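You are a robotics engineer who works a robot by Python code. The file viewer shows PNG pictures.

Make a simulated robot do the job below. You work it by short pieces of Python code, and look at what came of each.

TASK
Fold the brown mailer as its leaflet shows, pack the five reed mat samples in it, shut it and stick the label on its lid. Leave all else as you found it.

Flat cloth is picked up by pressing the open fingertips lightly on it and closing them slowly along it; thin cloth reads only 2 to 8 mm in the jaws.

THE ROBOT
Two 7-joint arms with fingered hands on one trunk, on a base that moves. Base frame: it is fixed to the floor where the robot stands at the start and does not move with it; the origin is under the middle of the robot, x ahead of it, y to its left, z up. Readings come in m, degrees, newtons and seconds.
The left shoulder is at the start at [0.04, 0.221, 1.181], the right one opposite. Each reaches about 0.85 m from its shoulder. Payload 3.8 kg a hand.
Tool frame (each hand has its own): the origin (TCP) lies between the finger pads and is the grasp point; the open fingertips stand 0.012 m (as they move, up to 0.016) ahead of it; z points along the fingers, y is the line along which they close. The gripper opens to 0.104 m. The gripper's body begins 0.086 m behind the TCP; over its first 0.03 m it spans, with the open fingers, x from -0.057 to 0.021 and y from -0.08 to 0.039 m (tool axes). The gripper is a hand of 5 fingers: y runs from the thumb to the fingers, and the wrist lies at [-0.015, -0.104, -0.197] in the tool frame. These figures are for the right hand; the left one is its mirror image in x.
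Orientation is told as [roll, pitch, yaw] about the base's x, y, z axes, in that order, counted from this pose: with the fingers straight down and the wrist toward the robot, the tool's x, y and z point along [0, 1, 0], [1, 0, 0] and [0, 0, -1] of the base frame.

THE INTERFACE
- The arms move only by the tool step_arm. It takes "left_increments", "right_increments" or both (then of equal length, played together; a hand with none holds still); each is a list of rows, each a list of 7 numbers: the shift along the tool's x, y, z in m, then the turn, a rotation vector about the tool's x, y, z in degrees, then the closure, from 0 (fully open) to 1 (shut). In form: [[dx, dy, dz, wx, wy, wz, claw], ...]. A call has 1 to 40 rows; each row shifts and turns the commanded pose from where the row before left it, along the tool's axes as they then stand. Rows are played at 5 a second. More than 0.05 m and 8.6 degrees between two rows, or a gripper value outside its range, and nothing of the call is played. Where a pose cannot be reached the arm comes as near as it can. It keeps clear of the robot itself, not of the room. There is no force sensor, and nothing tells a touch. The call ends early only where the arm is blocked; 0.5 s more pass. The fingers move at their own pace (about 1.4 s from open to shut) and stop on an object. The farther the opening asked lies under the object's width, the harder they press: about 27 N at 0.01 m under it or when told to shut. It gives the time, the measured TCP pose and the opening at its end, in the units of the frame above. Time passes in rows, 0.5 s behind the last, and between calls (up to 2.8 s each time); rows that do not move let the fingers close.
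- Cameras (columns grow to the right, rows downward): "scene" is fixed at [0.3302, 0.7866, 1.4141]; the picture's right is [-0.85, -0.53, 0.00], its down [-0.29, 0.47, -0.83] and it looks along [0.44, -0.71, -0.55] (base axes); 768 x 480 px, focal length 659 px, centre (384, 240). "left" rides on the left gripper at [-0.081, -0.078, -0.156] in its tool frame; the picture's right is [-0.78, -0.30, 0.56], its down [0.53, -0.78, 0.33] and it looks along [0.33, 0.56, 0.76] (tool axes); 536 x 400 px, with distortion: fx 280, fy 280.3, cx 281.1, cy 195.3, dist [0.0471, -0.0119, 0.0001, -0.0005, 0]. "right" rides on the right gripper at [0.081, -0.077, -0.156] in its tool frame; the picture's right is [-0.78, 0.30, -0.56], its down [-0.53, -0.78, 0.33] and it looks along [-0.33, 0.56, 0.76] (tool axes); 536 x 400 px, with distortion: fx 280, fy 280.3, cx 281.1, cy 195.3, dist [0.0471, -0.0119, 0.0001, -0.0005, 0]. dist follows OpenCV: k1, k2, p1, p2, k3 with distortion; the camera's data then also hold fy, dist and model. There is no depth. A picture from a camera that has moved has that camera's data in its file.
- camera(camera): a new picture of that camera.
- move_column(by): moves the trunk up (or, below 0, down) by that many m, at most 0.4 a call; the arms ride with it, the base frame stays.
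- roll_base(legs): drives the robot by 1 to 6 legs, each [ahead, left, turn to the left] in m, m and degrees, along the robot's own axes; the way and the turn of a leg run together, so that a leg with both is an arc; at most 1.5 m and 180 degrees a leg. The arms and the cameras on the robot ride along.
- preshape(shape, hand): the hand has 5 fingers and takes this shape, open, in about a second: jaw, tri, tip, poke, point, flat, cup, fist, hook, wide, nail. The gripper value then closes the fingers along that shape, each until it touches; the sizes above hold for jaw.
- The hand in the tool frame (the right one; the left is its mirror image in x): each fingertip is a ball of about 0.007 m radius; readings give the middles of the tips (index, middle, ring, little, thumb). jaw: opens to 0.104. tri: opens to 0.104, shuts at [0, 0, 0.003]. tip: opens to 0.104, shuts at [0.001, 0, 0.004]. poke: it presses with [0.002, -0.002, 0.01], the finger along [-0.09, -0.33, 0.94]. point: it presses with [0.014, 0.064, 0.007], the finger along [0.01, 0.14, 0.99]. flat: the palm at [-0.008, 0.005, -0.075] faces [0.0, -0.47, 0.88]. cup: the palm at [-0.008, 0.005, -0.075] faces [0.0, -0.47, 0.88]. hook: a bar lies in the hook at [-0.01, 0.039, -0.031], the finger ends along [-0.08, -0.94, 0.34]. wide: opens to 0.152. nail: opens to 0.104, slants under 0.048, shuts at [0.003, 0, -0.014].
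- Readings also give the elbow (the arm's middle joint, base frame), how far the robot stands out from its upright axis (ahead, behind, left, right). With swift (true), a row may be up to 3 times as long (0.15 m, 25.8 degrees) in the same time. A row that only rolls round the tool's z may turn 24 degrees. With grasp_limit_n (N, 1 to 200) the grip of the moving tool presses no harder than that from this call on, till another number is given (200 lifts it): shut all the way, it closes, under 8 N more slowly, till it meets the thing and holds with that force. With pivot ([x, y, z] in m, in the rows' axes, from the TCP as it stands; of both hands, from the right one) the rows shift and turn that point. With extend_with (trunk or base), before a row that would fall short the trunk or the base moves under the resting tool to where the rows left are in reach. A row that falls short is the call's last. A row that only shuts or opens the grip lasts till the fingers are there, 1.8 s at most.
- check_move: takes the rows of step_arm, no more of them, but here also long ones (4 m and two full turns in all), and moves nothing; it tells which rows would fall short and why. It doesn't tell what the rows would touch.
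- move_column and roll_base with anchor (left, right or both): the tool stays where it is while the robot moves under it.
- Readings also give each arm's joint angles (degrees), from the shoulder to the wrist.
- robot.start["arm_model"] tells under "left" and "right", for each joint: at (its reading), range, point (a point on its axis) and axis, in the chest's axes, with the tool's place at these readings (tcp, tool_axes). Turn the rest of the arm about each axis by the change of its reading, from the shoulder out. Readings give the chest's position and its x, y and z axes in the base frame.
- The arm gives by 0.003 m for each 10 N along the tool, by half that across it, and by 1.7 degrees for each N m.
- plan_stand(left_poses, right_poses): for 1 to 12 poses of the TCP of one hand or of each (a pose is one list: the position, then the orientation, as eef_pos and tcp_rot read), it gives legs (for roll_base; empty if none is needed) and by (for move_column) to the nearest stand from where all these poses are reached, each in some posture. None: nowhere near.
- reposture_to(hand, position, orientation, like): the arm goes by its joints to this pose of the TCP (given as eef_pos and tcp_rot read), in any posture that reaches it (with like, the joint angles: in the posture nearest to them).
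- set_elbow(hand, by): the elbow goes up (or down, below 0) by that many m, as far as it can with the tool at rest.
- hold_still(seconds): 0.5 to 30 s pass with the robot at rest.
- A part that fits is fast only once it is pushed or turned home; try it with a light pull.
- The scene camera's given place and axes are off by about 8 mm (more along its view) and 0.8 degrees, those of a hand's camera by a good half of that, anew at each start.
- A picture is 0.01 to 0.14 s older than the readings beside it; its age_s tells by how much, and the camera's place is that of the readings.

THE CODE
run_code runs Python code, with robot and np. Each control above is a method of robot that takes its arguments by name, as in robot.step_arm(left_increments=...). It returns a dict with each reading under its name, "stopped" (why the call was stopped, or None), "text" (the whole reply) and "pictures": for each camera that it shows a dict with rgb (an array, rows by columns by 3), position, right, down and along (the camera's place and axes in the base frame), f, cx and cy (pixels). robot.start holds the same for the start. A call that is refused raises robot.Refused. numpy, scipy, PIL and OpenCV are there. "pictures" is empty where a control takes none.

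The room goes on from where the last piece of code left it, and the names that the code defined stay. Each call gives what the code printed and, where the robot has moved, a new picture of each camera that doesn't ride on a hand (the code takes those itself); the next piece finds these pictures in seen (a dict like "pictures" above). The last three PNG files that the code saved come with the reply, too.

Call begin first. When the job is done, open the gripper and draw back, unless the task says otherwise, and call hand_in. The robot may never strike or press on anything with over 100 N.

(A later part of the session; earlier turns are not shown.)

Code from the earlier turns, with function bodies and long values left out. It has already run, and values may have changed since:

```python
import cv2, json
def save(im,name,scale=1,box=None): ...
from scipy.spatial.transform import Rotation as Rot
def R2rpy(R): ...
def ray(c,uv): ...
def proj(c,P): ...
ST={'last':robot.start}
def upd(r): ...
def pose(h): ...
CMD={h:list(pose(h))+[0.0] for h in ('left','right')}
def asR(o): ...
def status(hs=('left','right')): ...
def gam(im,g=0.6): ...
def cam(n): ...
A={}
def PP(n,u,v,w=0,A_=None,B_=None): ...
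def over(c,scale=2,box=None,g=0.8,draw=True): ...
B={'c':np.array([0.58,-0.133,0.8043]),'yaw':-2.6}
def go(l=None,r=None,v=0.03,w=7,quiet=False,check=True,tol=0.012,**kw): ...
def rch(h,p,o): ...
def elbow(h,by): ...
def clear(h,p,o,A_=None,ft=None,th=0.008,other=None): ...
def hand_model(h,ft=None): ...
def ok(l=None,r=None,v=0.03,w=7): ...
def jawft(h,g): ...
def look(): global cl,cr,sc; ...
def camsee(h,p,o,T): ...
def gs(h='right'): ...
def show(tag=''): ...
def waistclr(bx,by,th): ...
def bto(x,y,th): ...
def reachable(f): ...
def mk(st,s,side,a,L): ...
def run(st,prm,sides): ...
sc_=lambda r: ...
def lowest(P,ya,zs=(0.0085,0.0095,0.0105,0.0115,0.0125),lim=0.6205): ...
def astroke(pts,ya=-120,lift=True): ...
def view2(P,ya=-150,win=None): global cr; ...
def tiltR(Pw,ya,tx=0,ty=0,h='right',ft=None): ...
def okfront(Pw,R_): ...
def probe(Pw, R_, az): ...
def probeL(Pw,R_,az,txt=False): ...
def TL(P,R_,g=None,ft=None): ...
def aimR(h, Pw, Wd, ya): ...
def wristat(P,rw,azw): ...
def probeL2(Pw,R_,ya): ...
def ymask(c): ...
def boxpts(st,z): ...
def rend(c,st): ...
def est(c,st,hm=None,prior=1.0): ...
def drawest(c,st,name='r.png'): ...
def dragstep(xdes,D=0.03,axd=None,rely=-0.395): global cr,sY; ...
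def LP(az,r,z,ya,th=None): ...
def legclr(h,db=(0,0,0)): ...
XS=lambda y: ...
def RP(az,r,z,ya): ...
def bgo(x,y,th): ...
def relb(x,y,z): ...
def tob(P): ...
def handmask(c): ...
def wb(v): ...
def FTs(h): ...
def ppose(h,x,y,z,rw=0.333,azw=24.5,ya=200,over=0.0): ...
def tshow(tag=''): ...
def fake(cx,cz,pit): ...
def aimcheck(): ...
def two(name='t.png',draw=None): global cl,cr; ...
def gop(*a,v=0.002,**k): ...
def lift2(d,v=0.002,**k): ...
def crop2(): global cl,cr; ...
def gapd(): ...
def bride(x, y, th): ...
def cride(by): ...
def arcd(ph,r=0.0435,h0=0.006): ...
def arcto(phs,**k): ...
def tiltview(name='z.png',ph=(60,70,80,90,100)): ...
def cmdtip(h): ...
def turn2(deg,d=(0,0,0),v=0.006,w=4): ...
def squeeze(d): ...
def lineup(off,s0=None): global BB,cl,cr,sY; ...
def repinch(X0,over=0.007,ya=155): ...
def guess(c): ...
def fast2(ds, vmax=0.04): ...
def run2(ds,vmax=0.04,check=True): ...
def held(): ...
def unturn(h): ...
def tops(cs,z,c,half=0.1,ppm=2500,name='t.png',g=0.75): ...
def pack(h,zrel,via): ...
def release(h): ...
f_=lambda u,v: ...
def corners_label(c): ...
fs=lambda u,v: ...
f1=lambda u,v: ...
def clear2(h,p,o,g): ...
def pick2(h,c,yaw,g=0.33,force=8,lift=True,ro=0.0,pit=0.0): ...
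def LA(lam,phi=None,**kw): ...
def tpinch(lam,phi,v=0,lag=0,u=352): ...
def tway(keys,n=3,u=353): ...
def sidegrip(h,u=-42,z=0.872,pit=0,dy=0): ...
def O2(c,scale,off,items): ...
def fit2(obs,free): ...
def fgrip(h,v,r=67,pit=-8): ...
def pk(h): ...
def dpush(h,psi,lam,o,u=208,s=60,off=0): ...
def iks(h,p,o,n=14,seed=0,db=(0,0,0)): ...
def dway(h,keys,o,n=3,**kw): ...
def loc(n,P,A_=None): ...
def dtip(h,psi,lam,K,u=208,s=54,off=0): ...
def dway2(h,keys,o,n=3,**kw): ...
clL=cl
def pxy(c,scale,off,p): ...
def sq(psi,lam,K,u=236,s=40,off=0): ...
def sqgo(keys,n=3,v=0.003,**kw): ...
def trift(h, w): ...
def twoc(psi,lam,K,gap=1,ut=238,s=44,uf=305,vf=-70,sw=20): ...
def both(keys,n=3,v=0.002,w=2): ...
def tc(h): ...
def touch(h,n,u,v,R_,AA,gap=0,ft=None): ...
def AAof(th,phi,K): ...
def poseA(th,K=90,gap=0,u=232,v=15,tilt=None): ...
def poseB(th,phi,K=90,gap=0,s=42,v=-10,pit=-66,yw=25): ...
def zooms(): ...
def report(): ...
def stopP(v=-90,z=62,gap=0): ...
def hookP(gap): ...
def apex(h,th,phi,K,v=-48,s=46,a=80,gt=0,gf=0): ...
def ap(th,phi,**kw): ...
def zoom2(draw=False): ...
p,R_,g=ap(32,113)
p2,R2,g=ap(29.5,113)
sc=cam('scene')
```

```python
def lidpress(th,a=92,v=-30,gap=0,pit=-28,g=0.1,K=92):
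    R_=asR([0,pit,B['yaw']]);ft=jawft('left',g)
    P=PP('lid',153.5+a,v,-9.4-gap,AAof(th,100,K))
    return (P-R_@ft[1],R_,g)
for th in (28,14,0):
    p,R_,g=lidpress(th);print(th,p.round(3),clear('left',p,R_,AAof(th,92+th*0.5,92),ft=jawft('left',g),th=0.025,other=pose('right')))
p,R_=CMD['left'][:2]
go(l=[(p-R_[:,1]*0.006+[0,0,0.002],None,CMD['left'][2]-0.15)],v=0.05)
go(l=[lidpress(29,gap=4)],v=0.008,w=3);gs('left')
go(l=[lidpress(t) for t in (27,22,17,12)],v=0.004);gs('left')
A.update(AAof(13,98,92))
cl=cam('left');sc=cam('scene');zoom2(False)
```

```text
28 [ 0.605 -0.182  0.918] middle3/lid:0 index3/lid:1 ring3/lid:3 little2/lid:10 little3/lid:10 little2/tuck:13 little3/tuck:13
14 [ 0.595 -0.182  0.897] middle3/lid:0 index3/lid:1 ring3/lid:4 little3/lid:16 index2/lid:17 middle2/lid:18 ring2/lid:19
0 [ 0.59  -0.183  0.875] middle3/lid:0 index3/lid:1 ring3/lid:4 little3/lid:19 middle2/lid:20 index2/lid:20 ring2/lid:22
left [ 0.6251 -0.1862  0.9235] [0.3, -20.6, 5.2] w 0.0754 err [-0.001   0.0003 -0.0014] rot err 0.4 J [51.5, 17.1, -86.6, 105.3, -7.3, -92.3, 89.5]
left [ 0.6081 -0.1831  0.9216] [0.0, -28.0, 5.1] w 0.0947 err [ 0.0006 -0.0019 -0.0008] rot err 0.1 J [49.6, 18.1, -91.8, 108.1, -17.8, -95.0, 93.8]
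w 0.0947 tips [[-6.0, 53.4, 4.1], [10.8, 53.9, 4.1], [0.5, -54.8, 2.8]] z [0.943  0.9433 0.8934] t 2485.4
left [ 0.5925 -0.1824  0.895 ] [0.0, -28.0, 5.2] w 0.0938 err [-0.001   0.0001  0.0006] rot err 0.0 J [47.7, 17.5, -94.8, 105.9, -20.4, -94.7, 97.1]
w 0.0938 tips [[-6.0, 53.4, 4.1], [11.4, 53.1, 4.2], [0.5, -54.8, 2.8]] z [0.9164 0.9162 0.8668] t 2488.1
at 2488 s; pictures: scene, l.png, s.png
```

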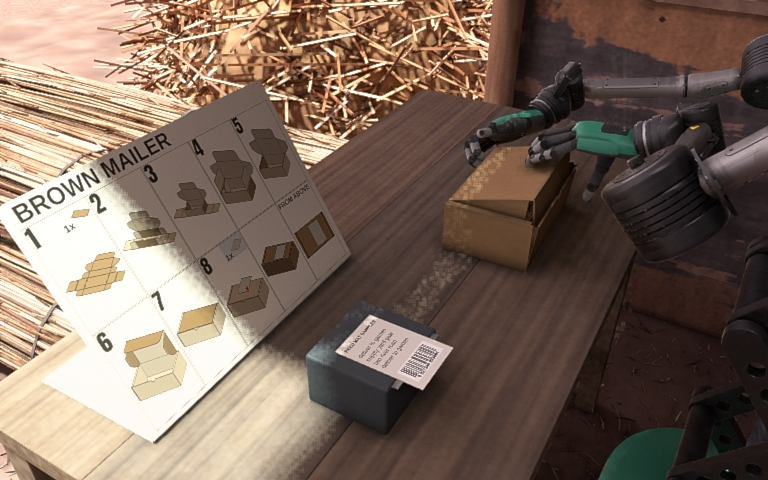

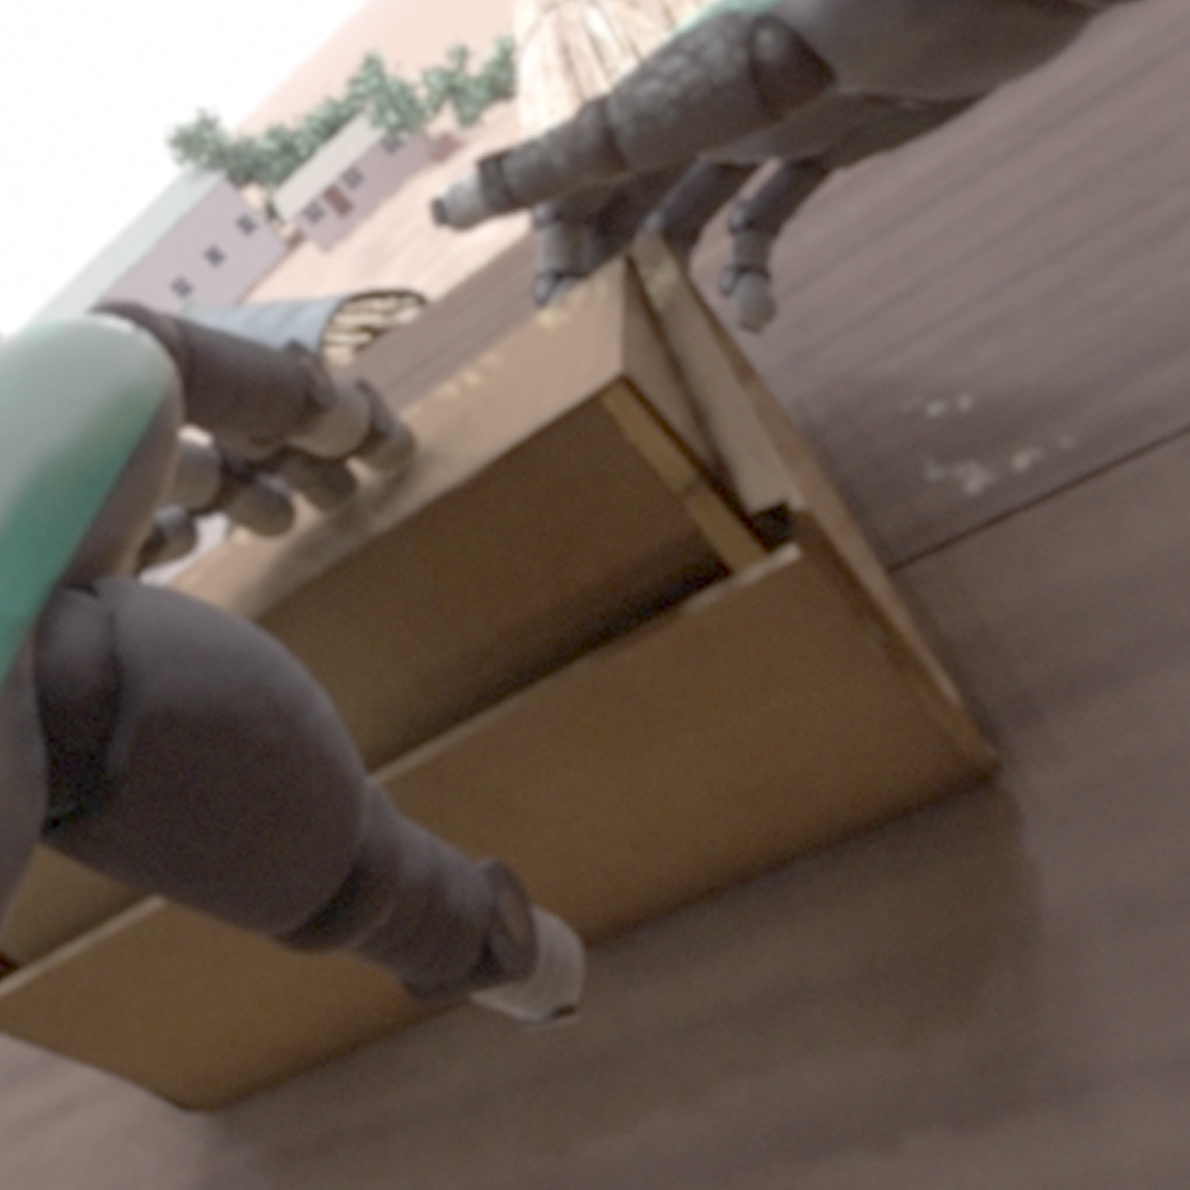

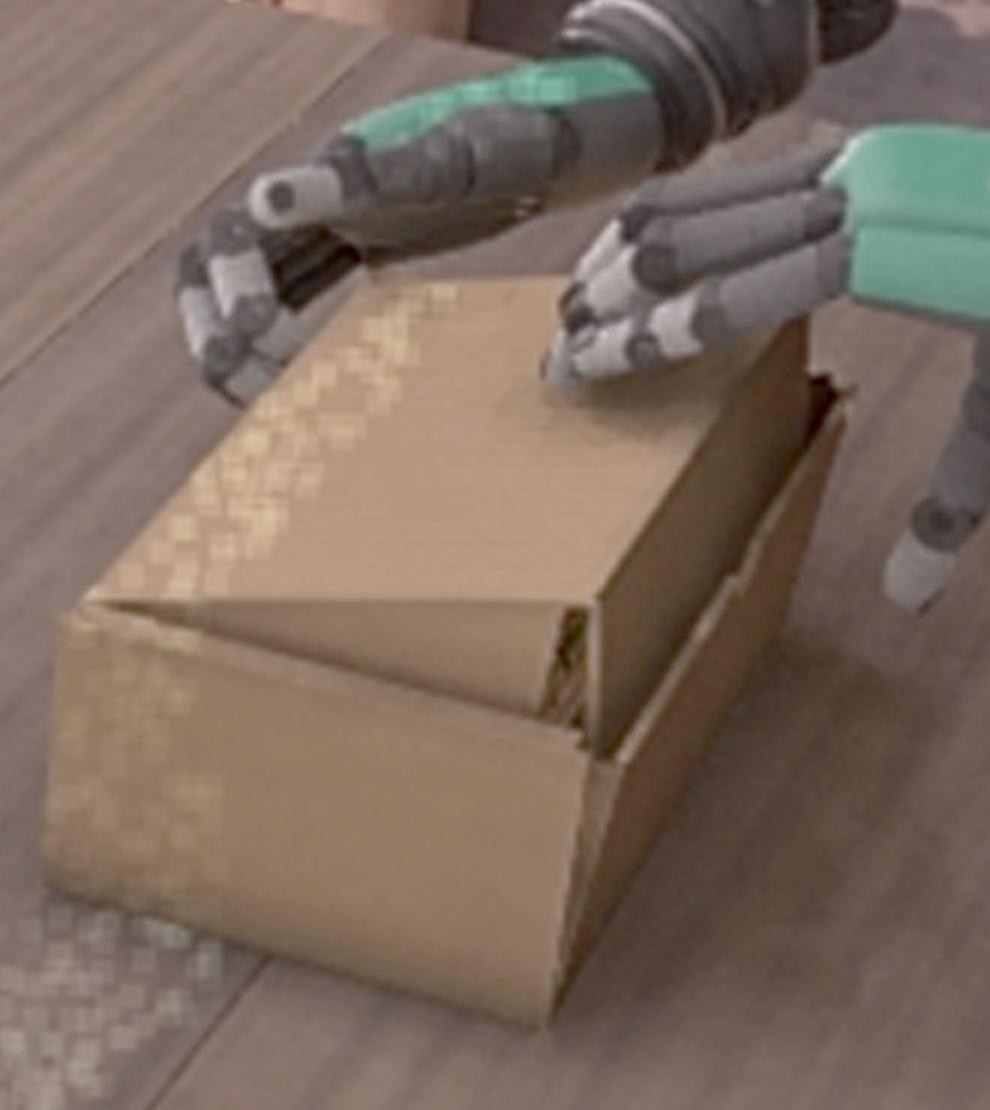

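```python
go(l=[lidpress(t) for t in (8,4,0)],v=0.003);gs('left')
go(l=[lidpress(-2)],v=0.002);gs('left')
upd(robot.hold_still(seconds=8));status()
A.update(AAof(0,90,92))
cl=cam('left');sc=cam('scene');cr=cam('right');zoom2(False);save(over(cr,2,g=0.5,draw=False),'r.png')
```

```text
left [ 0.5893 -0.1837  0.8752] [0.0, -28.0, 5.2] w 0.0943 err [-0.0002 -0.0008 -0.0003] rot err 0.0 J [46.0, 17.0, -95.9, 103.5, -22.3, -93.4, 98.7]
w 0.0943 tips [[-6.0, 54.0, 3.5], [10.8, 54.5, 4.0], [0.5, -54.8, 2.8]] z [0.8975 0.8973 0.847 ] t 2490.4
left [ 0.5898 -0.1827  0.8709] [0.0, -28.1, 5.2] w 0.0928 err [ 0.0005  0.0002 -0.0013] rot err 0.1 J [45.7, 17.0, -96.1, 103.0, -22.6, -93.1, 99.1]
w 0.0928 tips [[-6.0, 54.0, 3.5], [10.8, 54.5, 4.0], [0.5, -54.8, 2.8]] z [0.8932 0.893  0.8426] t 2491.3
left [ 0.5886 -0.1824  0.8699] [-0.1, -28.0, 5.1] w 0.0908 err [-0.0007  0.0005 -0.0023] rot err 0.1 J [45.7, 17.0, -96.0, 103.0, -22.5, -93.0, 99.0]
right [ 0.7113 -0.2174  0.8507] [52.2, -6.0, 22.2] w 0.0396 err [ 0.001  -0.0005 -0.0015] rot err 0.3 J [30.0, 20.2, -24.8, 58.5, 95.4, -56.1, -25.5]
at 2499 s; pictures: scene, l.png, s.png, r.png
```

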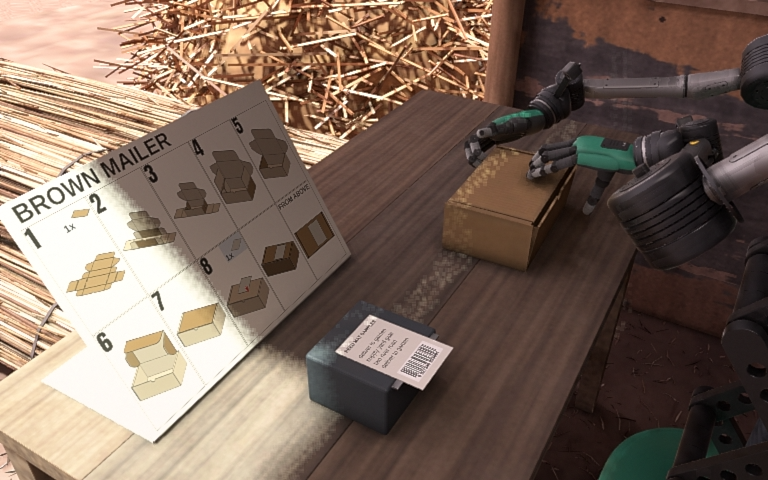

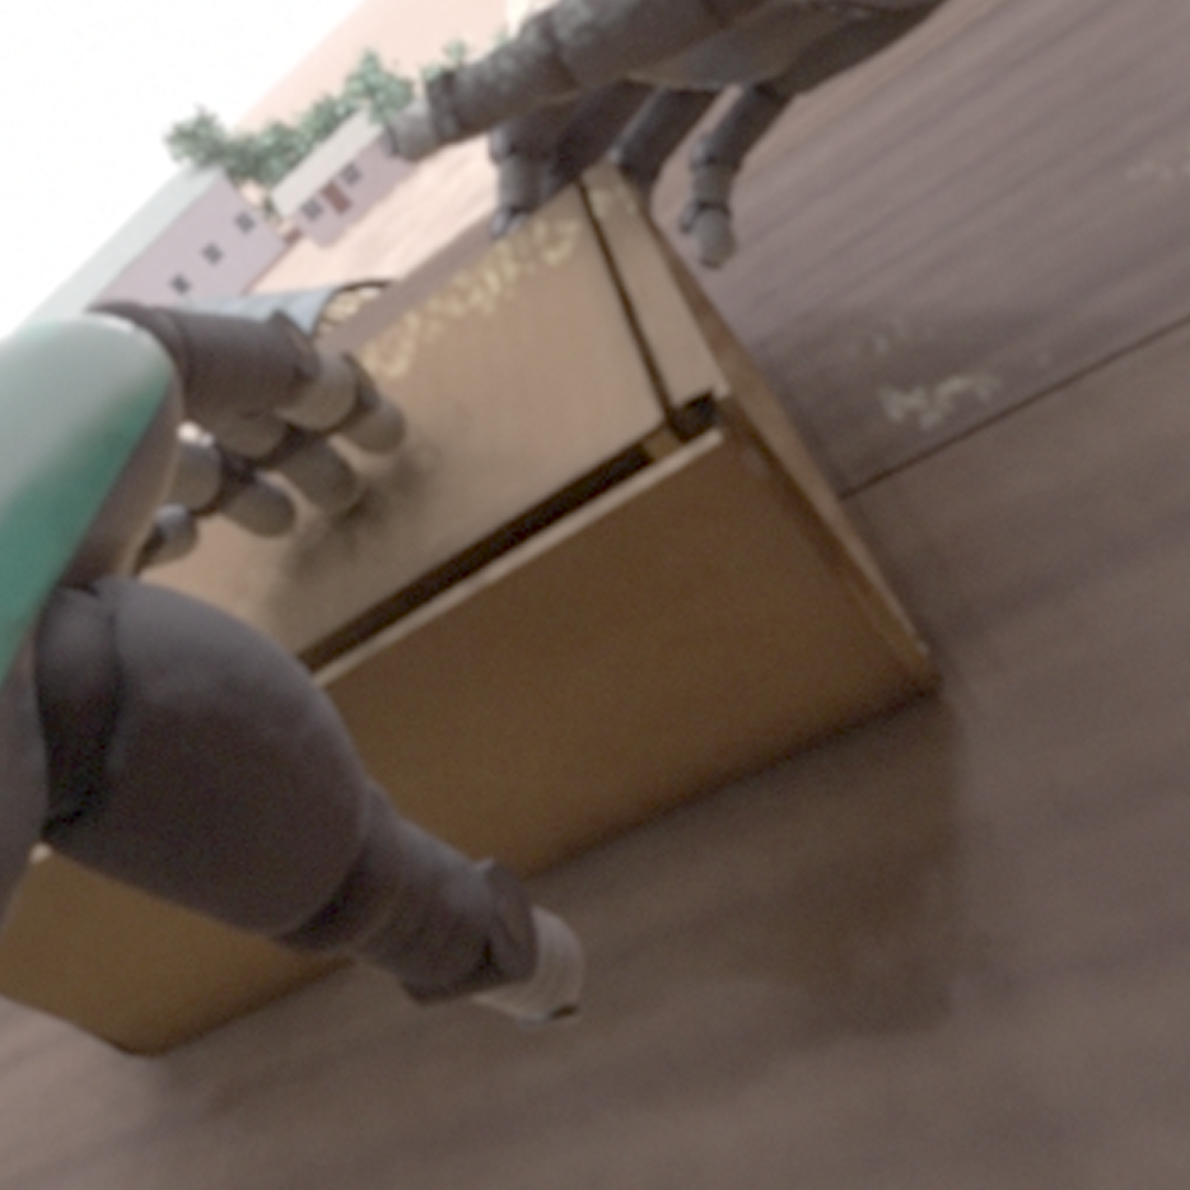

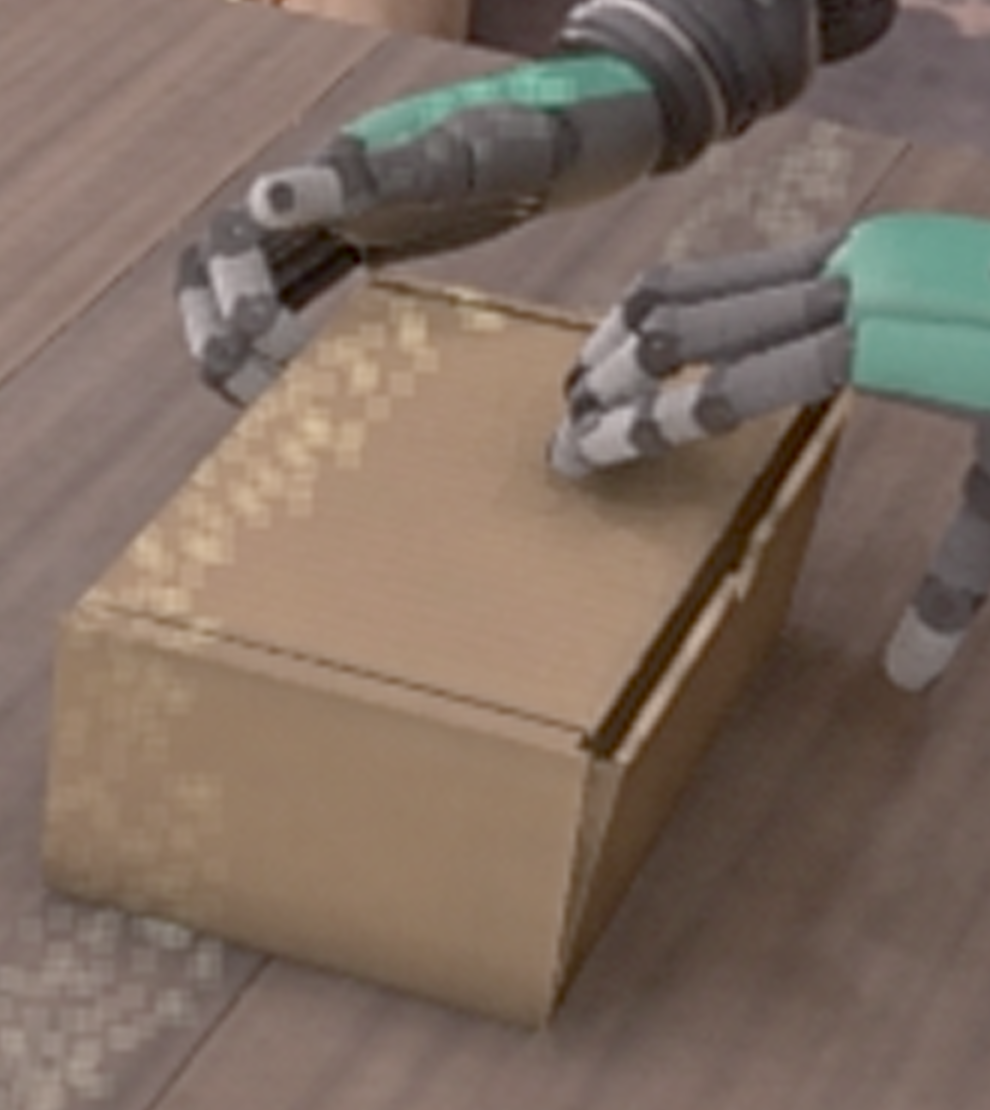

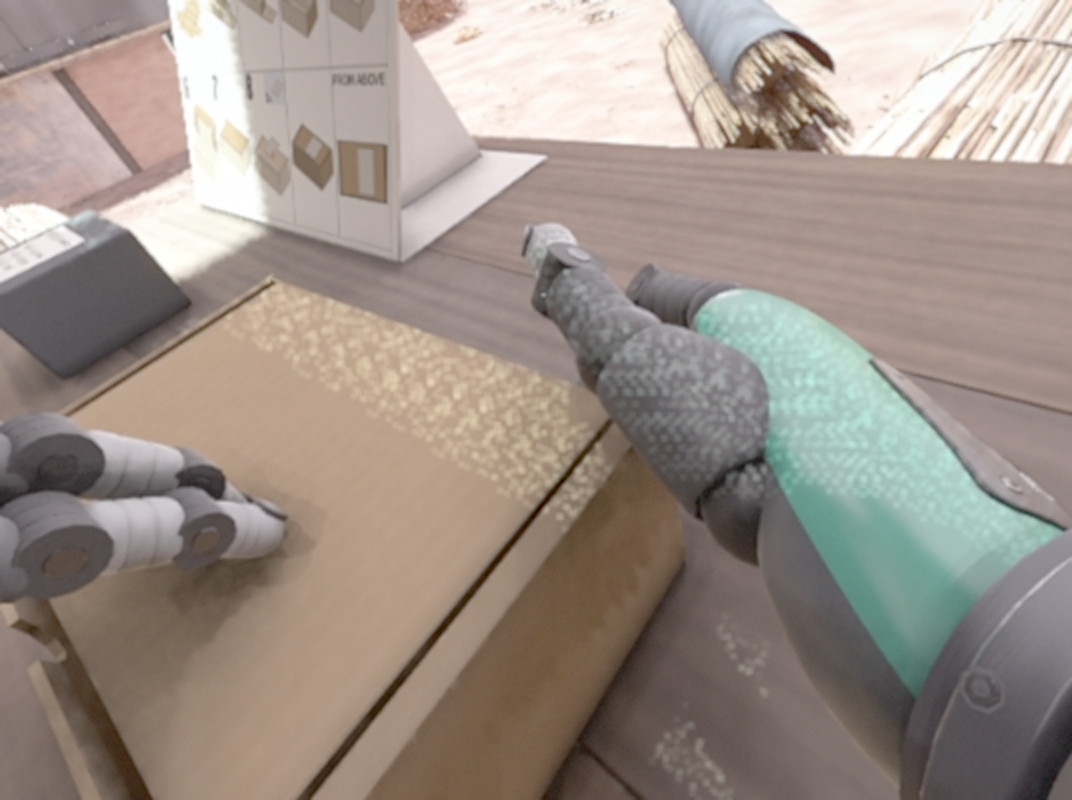

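```python
go(l=[(CMD['left'][0]+[0,0,0.022],None,None)],v=0.004);gs('left')
sc0=cam('scene')
A['F']=84
R_=asR([0,-28,B['yaw']]);ft=np.array(ST['last']['left_fingertips'])
def fpush(F,gap=0,z=66,v=-45): return (PP('F',-70-z,v,-9.9-gap,dict(A,F=F))-R_@ft[4],R_,None)
for k in [(84,6),(90.5,0)]:
    p=fpush(*k)[0];print(p.round(3),clear('left',p,R_,dict(A,F=k[0]),th=0.025,other=pose('right')))
go(l=[fpush(84,20),fpush(84,4)],v=0.01,quiet=True)
go(l=[fpush(91.5,0)],v=0.002);gs('left')
upd(robot.hold_still(seconds=3))
cl=cam('left');sc=cam('scene')
save(over(cl,3.5,(160,60,500,400),g=0.5,draw=False),'l.png')
save(np.hstack([over(sc0,5,(435,120,600,285),g=0.55,draw=False),over(sc,5,(435,120,600,285),g=0.55,draw=False)]),'s.png')
```

```text
left [ 0.589  -0.1823  0.8925] [0.0, -27.9, 5.2] w 0.0929 err [-0.0003  0.0006 -0.0017] rot err 0.1 J [47.4, 17.4, -95.2, 106.1, -20.6, -95.1, 97.3]
w 0.0929 tips [[-5.5, 53.7, 4.3], [11.7, 54.7, 2.6], [0.5, -54.8, 2.8]] z [0.9138 0.9158 0.8644] t 2500.9
[ 0.618 -0.185  0.897] thumb3/F:6 thumb2/F:9 thumb3/tuck:15 thumb2/tuck:20 thumb3/lid:21 index3/lid:21 thumb2/lid:22
[ 0.632 -0.184  0.899] thumb3/F:0 thumb3/tuck:2 thumb2/F:6 thumb3/lid:7 thumb2/tuck:7 thumb2/lid:9 index3/lid:23
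left [ 0.6321 -0.1845  0.8964] [0.0, -27.9, 5.2] w 0.0919 err [-0.0008 -0.001  -0.0024] rot err 0.1 J [50.2, 16.7, -92.4, 100.9, -17.2, -89.7, 96.1]
w 0.0919 tips [[-5.5, 53.7, 4.3], [11.7, 54.7, 2.6], [0.5, -54.8, 2.8]] z [0.9177 0.9197 0.8683] t 2503.9
at 2507 s; pictures: scene, l.png, s.png
```

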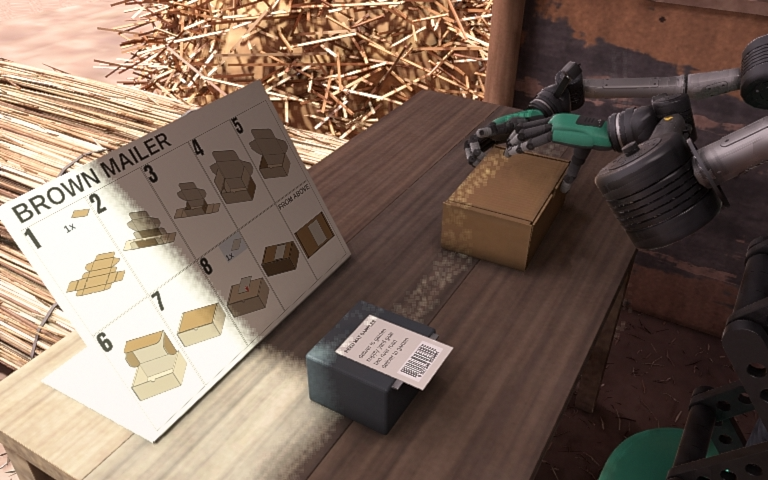

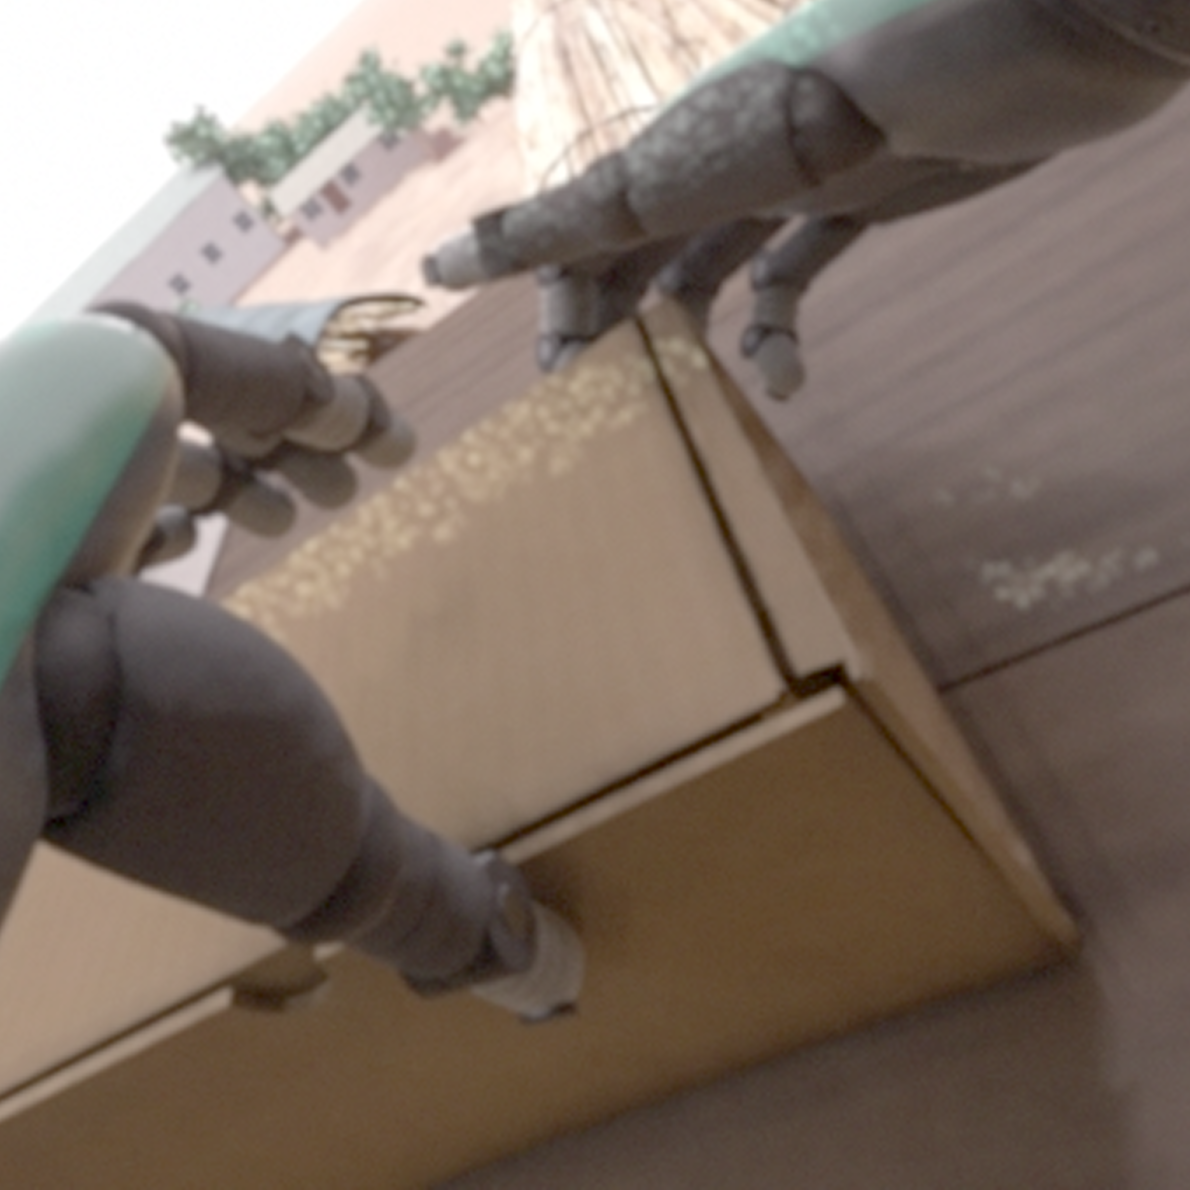

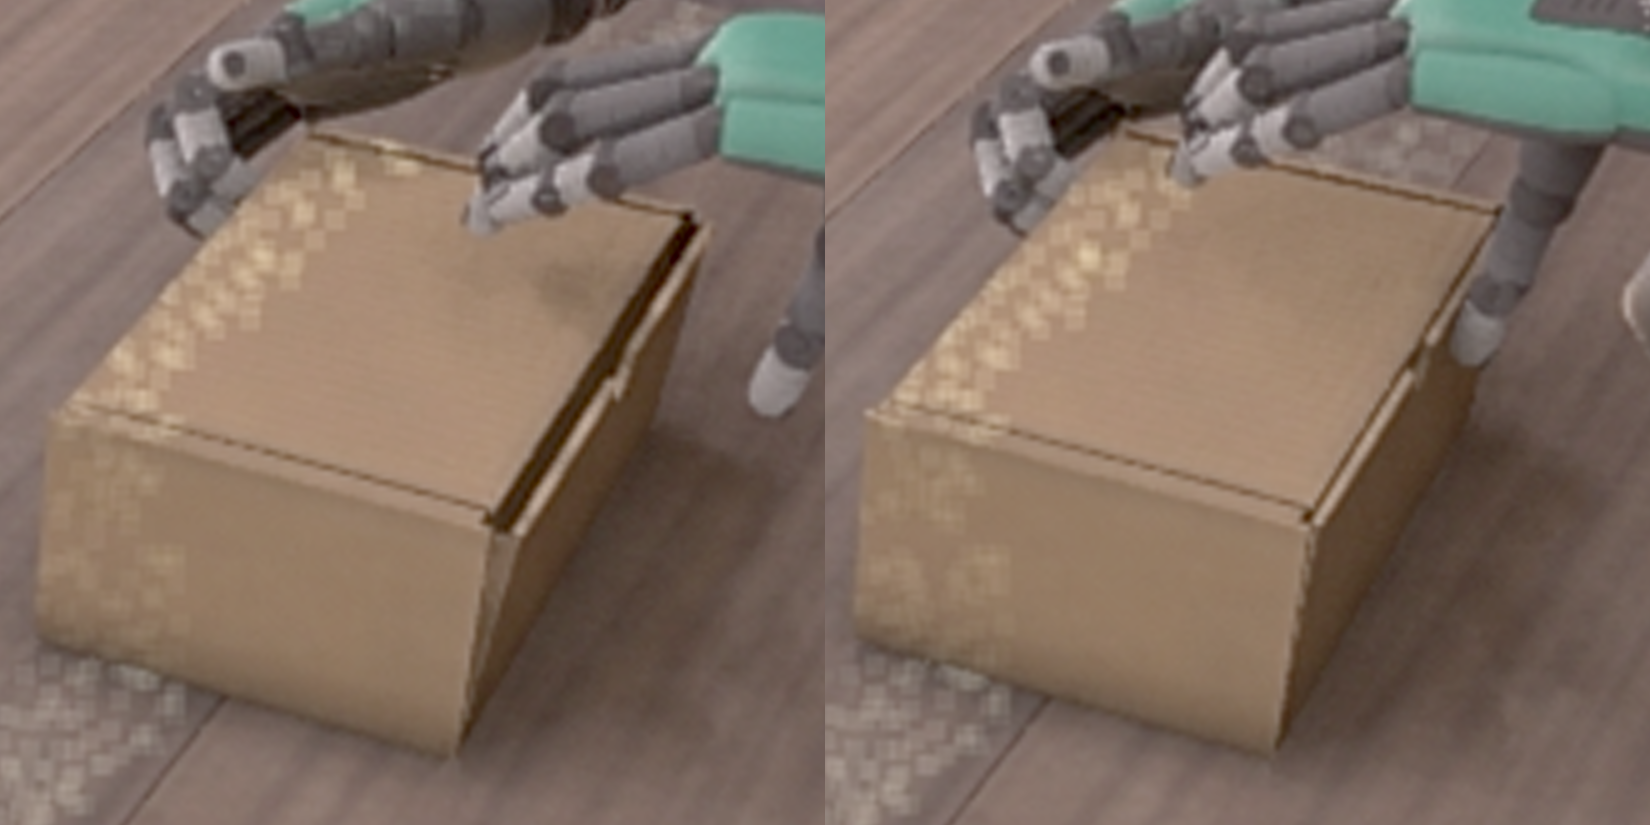

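```python
go(l=[fpush(90,20)],v=0.004,quiet=True)
go(r=[(CMD['right'][0]+[0.012,0,0],None,None),(CMD['right'][0]+[0.015,-0.07,0.04],None,None),([0.66,-0.37,0.97],None,None)],v=0.012,quiet=True)
go(l=[(CMD['left'][0]+[-0.02,0,0.06],None,None),([0.58,0.02,0.99],[-10,-20,0],None)],v=0.02)
upd(robot.hold_still(seconds=15))
A.update(F=89,K=92,lid=88,tuck=90)
look()
```

```text
left [0.5793 0.0197 0.9893] [-10.1, -19.9, 0.0] w 0.0932 err [-0.0007 -0.0003 -0.0007] rot err 0.1 J [52.2, 75.8, -81.3, 142.3, 1.7, -58.3, 93.3]
at 2531 s; pictures: scene, l.png, r.png, s.png
```

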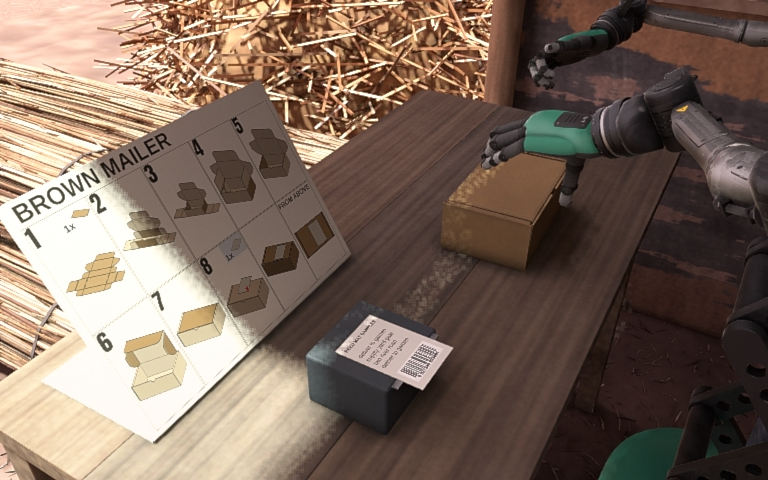

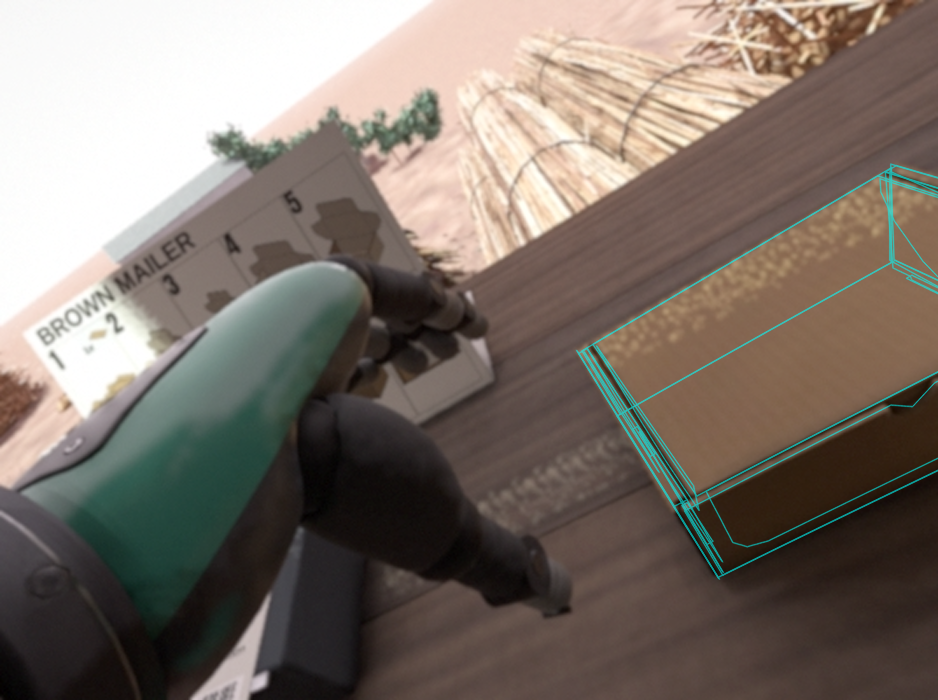

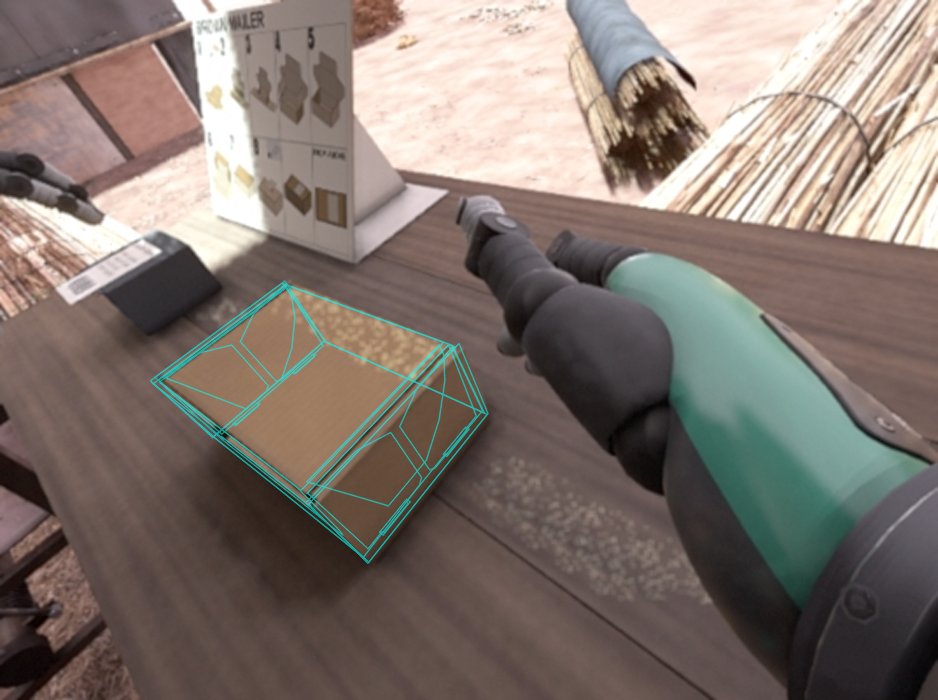

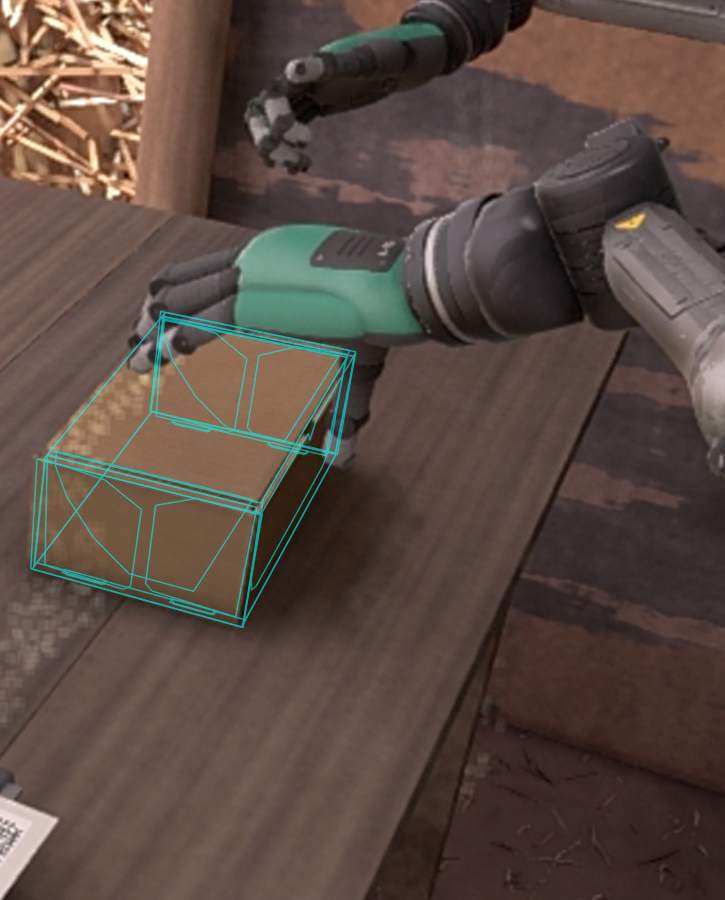

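```python
nL=np.array([-np.cos(np.radians(28)),0,np.sin(np.radians(28))]);PL=np.array([0.82,0.3,0.802])
def onpl(c,uv):
    d=ray(c,uv);d=d[1] if isinstance(d,tuple) else d;d=np.ravel(d)
    return c['position']+d*((PL-c['position'])@nL)/(d@nL)
FA=onpl(clL,(186/1.75,213/1.75));print(FA)
T8=np.array([FA+[0,-0.045,0],FA+[0,0.045,0],FA+[0.02,0,0.04],FA+[-0.02,0,-0.035],FA+[0,0.13,0]])
best=[]
HM=hand_model('left')
for ro in (-70,-60,-50):
  for pi in (-10,-20,-30,-40):
    for ya in (0,15,30,45):
      o=[ro,pi,ya];R_=asR(o)
      for cx in (0.66,0.69,0.72):
        for cy in (0.12,0.16,0.2):
          for cz in (0.96,1.0,1.04):
            c=np.array([cx,cy,cz]);p=c-R_@np.array([-0.081,-0.077,-0.156])
            vis,_=camsee('left',p,o,T8)
            if not vis.all() or rch('left',p,o)>0.59: continue
            Q=p+HM[0]@R_.T
            dl=((Q-PL)@nL-HM[1])[Q[:,1]>0.04]
            if (len(dl) and dl.min()<0.04) or (Q[:,2]-HM[1]).min()<0.905: continue
            best.append((round(np.linalg.norm(c-FA),3),o,p.round(3),rch('left',p,o)))
best.sort(key=lambda x:x[0]);print(*best[:8],sep='\n')
```

```text
[0.8549 0.14   0.8677]
at 2531 s; pictures: none, as the robot has not moved
```

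```python
best=[]
for ro in (-90,-75,-60,-45):
  for pi in (10,0,-15,-30):
    for ya in (-15,0,15,30):
      o=[ro,pi,ya];R_=asR(o)
      for cx in (0.62,0.66,0.70):
        for cy in (0.08,0.12,0.16,0.2):
          for cz in (0.98,1.02,1.06):
            c=np.array([cx,cy,cz]);p=c-R_@np.array([-0.081,-0.077,-0.156])
            vis,_=camsee('left',p,o,T8[:4])
            if not vis.all() or rch('left',p,o)>0.60: continue
            Q=p+HM[0]@R_.T
            dl=((Q-PL)@nL-HM[1])[Q[:,1]>0.04]
            if (len(dl) and dl.min()<0.04) or (Q[:,2]-HM[1]).min()<0.90: continue
            best.append((round(np.linalg.norm(c-FA),3),o,p.round(3),rch('left',p,o),camsee('left',p,o,T8[4:])[0]))
best.sort(key=lambda x:x[0]);print(*best[:12],sep='\n')
```

```text
(np.float64(0.28), [-90, 10, 30], array([ 0.791, -0.024,  0.967]), 0.503, array([False]))
(np.float64(0.304), [-90, 10, 15], array([0.72 , 0.025, 0.967]), 0.488, array([False]))
(np.float64(0.309), [-90, 10, 0], array([0.682, 0.044, 0.967]), 0.509, array([False]))
(np.float64(0.309), [-90, 10, 30], array([ 0.751, -0.024,  0.967]), 0.471, array([False]))
(np.float64(0.309), [-45, -30, 30], array([0.777, 0.229, 0.953]), 0.493, array([False]))
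at 2531 s; pictures: none, as the robot has not moved
```

```python
p,o=[0.71,0.03,0.965],[-60,-12,2]
print(clear('left',p,o,th=0.04),camsee('left',p,o,T8))
Q=np.array(p)+HM[0]@asR(o).T;print(((Q-PL)@nL-HM[1]).min())
go(l=[([0.64,0.04,0.99],[-35,-15,0],0.6),(p,o,None)],v=0.02)
elbow('left',-0.15)
cl=cam('left');cF=cl
def rectL(c,cen,hw,hh,ppm=6000):
    ex=np.array([0,-1.,0]);ey=-np.array([np.sin(np.radians(28)),0,np.cos(np.radians(28))])
    a,b=np.meshgrid(np.arange(-hw,hw,1/ppm),np.arange(-hh,hh,1/ppm))
    P=cen+a[...,None]*ex+b[...,None]*ey
    uv=proj(c,P.reshape(-1,3)).reshape(a.shape+(2,)).astype(np.float32)
    return cv2.remap(c['rgb'],uv[...,0],uv[...,1],cv2.INTER_CUBIC)
save(over(cl,2,draw=False),'l.png')
save(gam(rectL(cl,FA+[0,0.05,0],0.11,0.06),0.7),'t.png')
```

```text
(array([False, False, False, False, False]), array([0.6006, 0.1208, 1.0939]))
0.10990683941912505
left [0.7088 0.0313 0.9625] [-59.9, -12.1, 1.7] w 0.0429 err [-0.0012  0.0013 -0.0025] rot err 0.3 J [57.0, 64.2, -85.9, 92.2, 24.3, 16.2, 105.0]
None [0.2681, 0.2912, 1.0733]
left [0.7083 0.0313 0.9628] [-60.0, -11.8, 2.0] w 0.0428 err [-0.0017  0.0013 -0.0022] rot err 0.2 J [15.5, 47.7, -26.4, 91.9, -66.1, 26.7, 171.9]
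at 2535 s; pictures: scene, l.png, t.png
```

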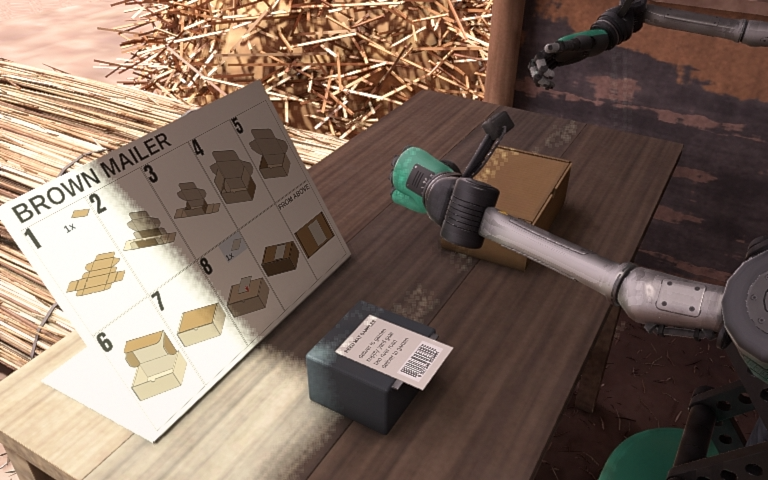

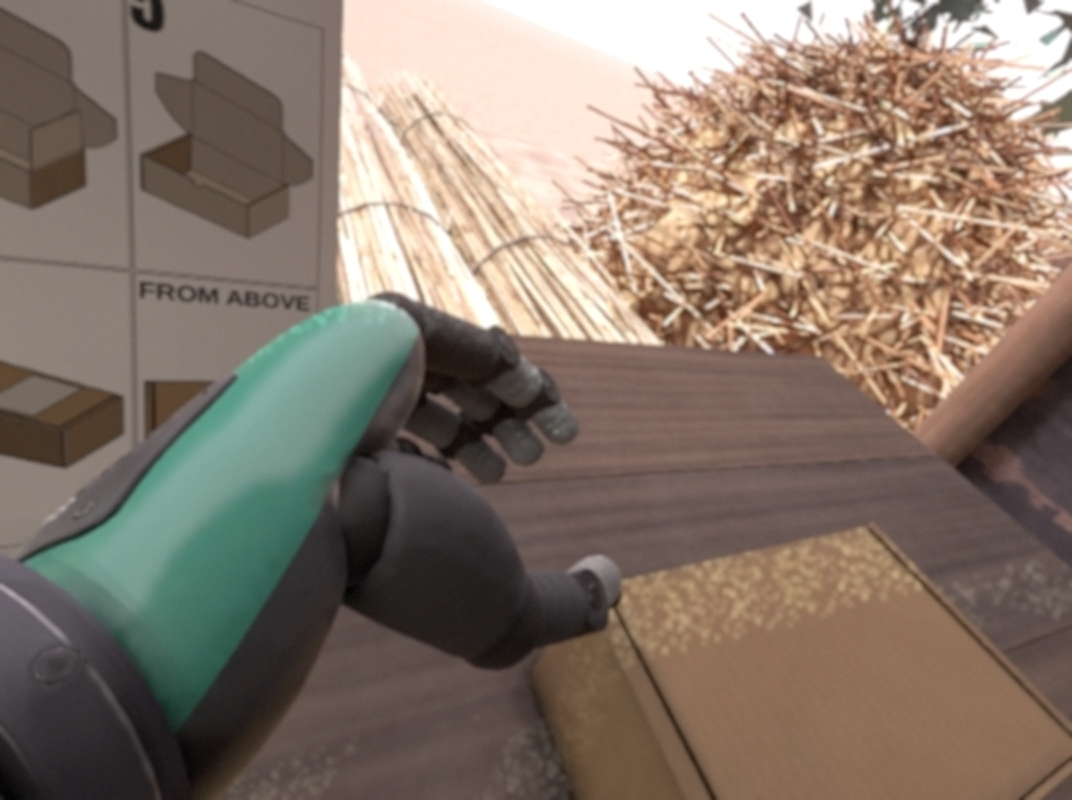

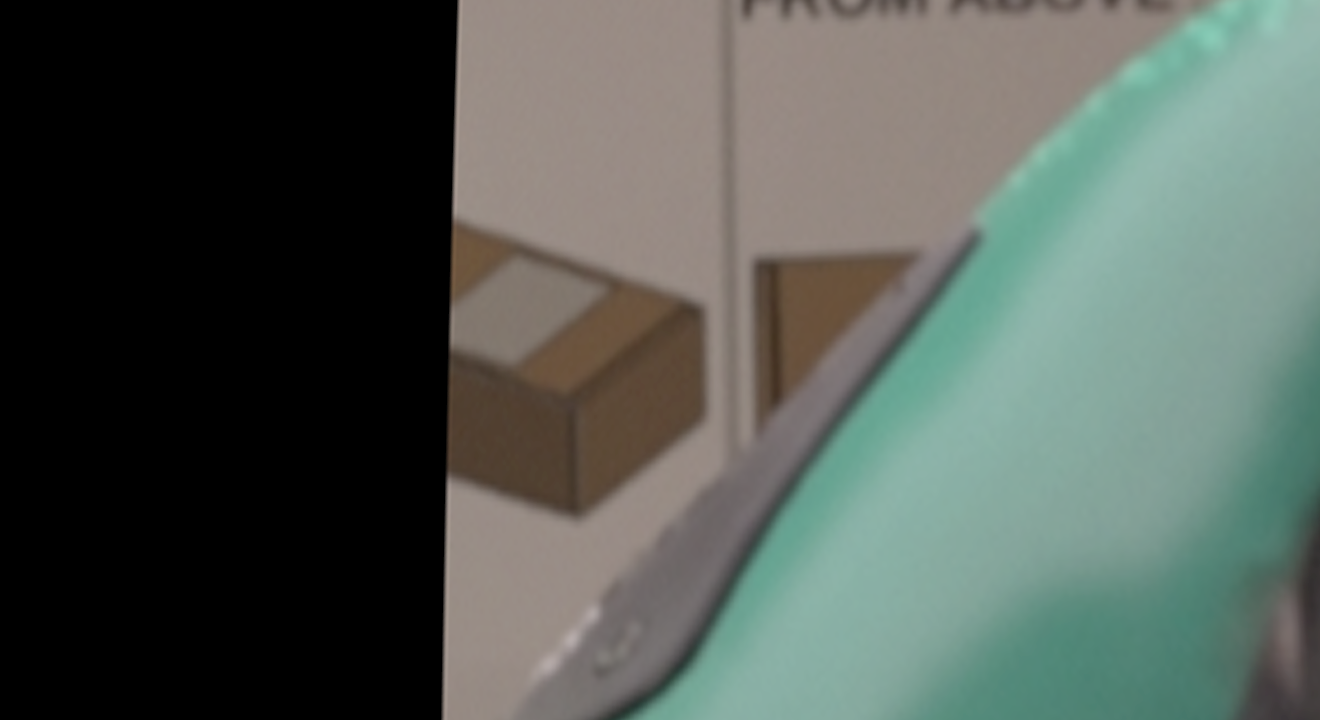

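```python
AXC={'right':np.array([[-0.78,0.30,-0.56],[-0.53,-0.78,0.33],[-0.33,0.56,0.76]]),'left':np.array([[-0.78,-0.30,0.56],[0.53,-0.78,0.33],[0.33,0.56,0.76]])}
def aim(h,c,T_,uv,rightv):
    d=np.array(T_)-c;d/=np.linalg.norm(d)
    dc=np.array([(uv[0]-281)/280,(uv[1]-195)/280,1.]);dc/=np.linalg.norm(dc)
    Rc=Rot.align_vectors([d,rightv],[dc,[1,0,0]],weights=[100,1])[0].as_matrix()
    U_,_,V_=np.linalg.svd(AXC[h]);R_=Rc@(U_@V_)
    return np.array(c)-R_@(np.array([0.081,-0.077,-0.156])*(np.array([-1,1,1]) if h=='left' else 1)),R_
p,R_=aim('left',np.array([0.66,0.17,1.09]),FA+[0,0.04,0],(230,75),[0,-1,0])
print(p.round(3),np.round(R2rpy(R_)),rch('left',p,R_),clear('left',p,R_,th=0.05))
Q=np.array(p)+hand_model('left')[0]@R_.T;print(((Q-PL)@nL-HM[1]).min(),Q[:,2].min())
sol=iks('left',p,R_);print([(q.round(0).tolist(),round(m)) for q,m in sol])
print(ok(l=[([0.68,0.05,1.03],None,None),(p+[0,0,0.05],R_,None),(p,R_,None)]))
```

```text
[0.684 0.148 0.901] [-36.  18.  11.] 0.491 little2/disp:14 little3/disp:14 little1/disp:22 ring2/disp:24 ring1/disp:24 ring3/disp:31 middle1/disp:37
0.12120818464488242 0.876885889669657
[([21.0, 52.0, -24.0, 87.0, 75.0, -57.0, 34.0], 57), ([28.0, 59.0, -36.0, 87.0, 82.0, -50.0, 36.0], 57), ([17.0, 42.0, -10.0, 87.0, 65.0, -66.0, 30.0], 49), ([44.0, 66.0, -60.0, 87.0, -88.0, 41.0, -144.0], 28), ([36.0, 63.0, -48.0, 87.0, -93.0, 45.0, -144.0], 28), ([99.0, -13.0, 133.0, 87.0, -63.0, -68.0, -59.0], 10), ([102.0, -10.0, 137.0, 87.0, 113.0, 64.0, 119.0], 10)]
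False
at 2535 s; pictures: scene
```

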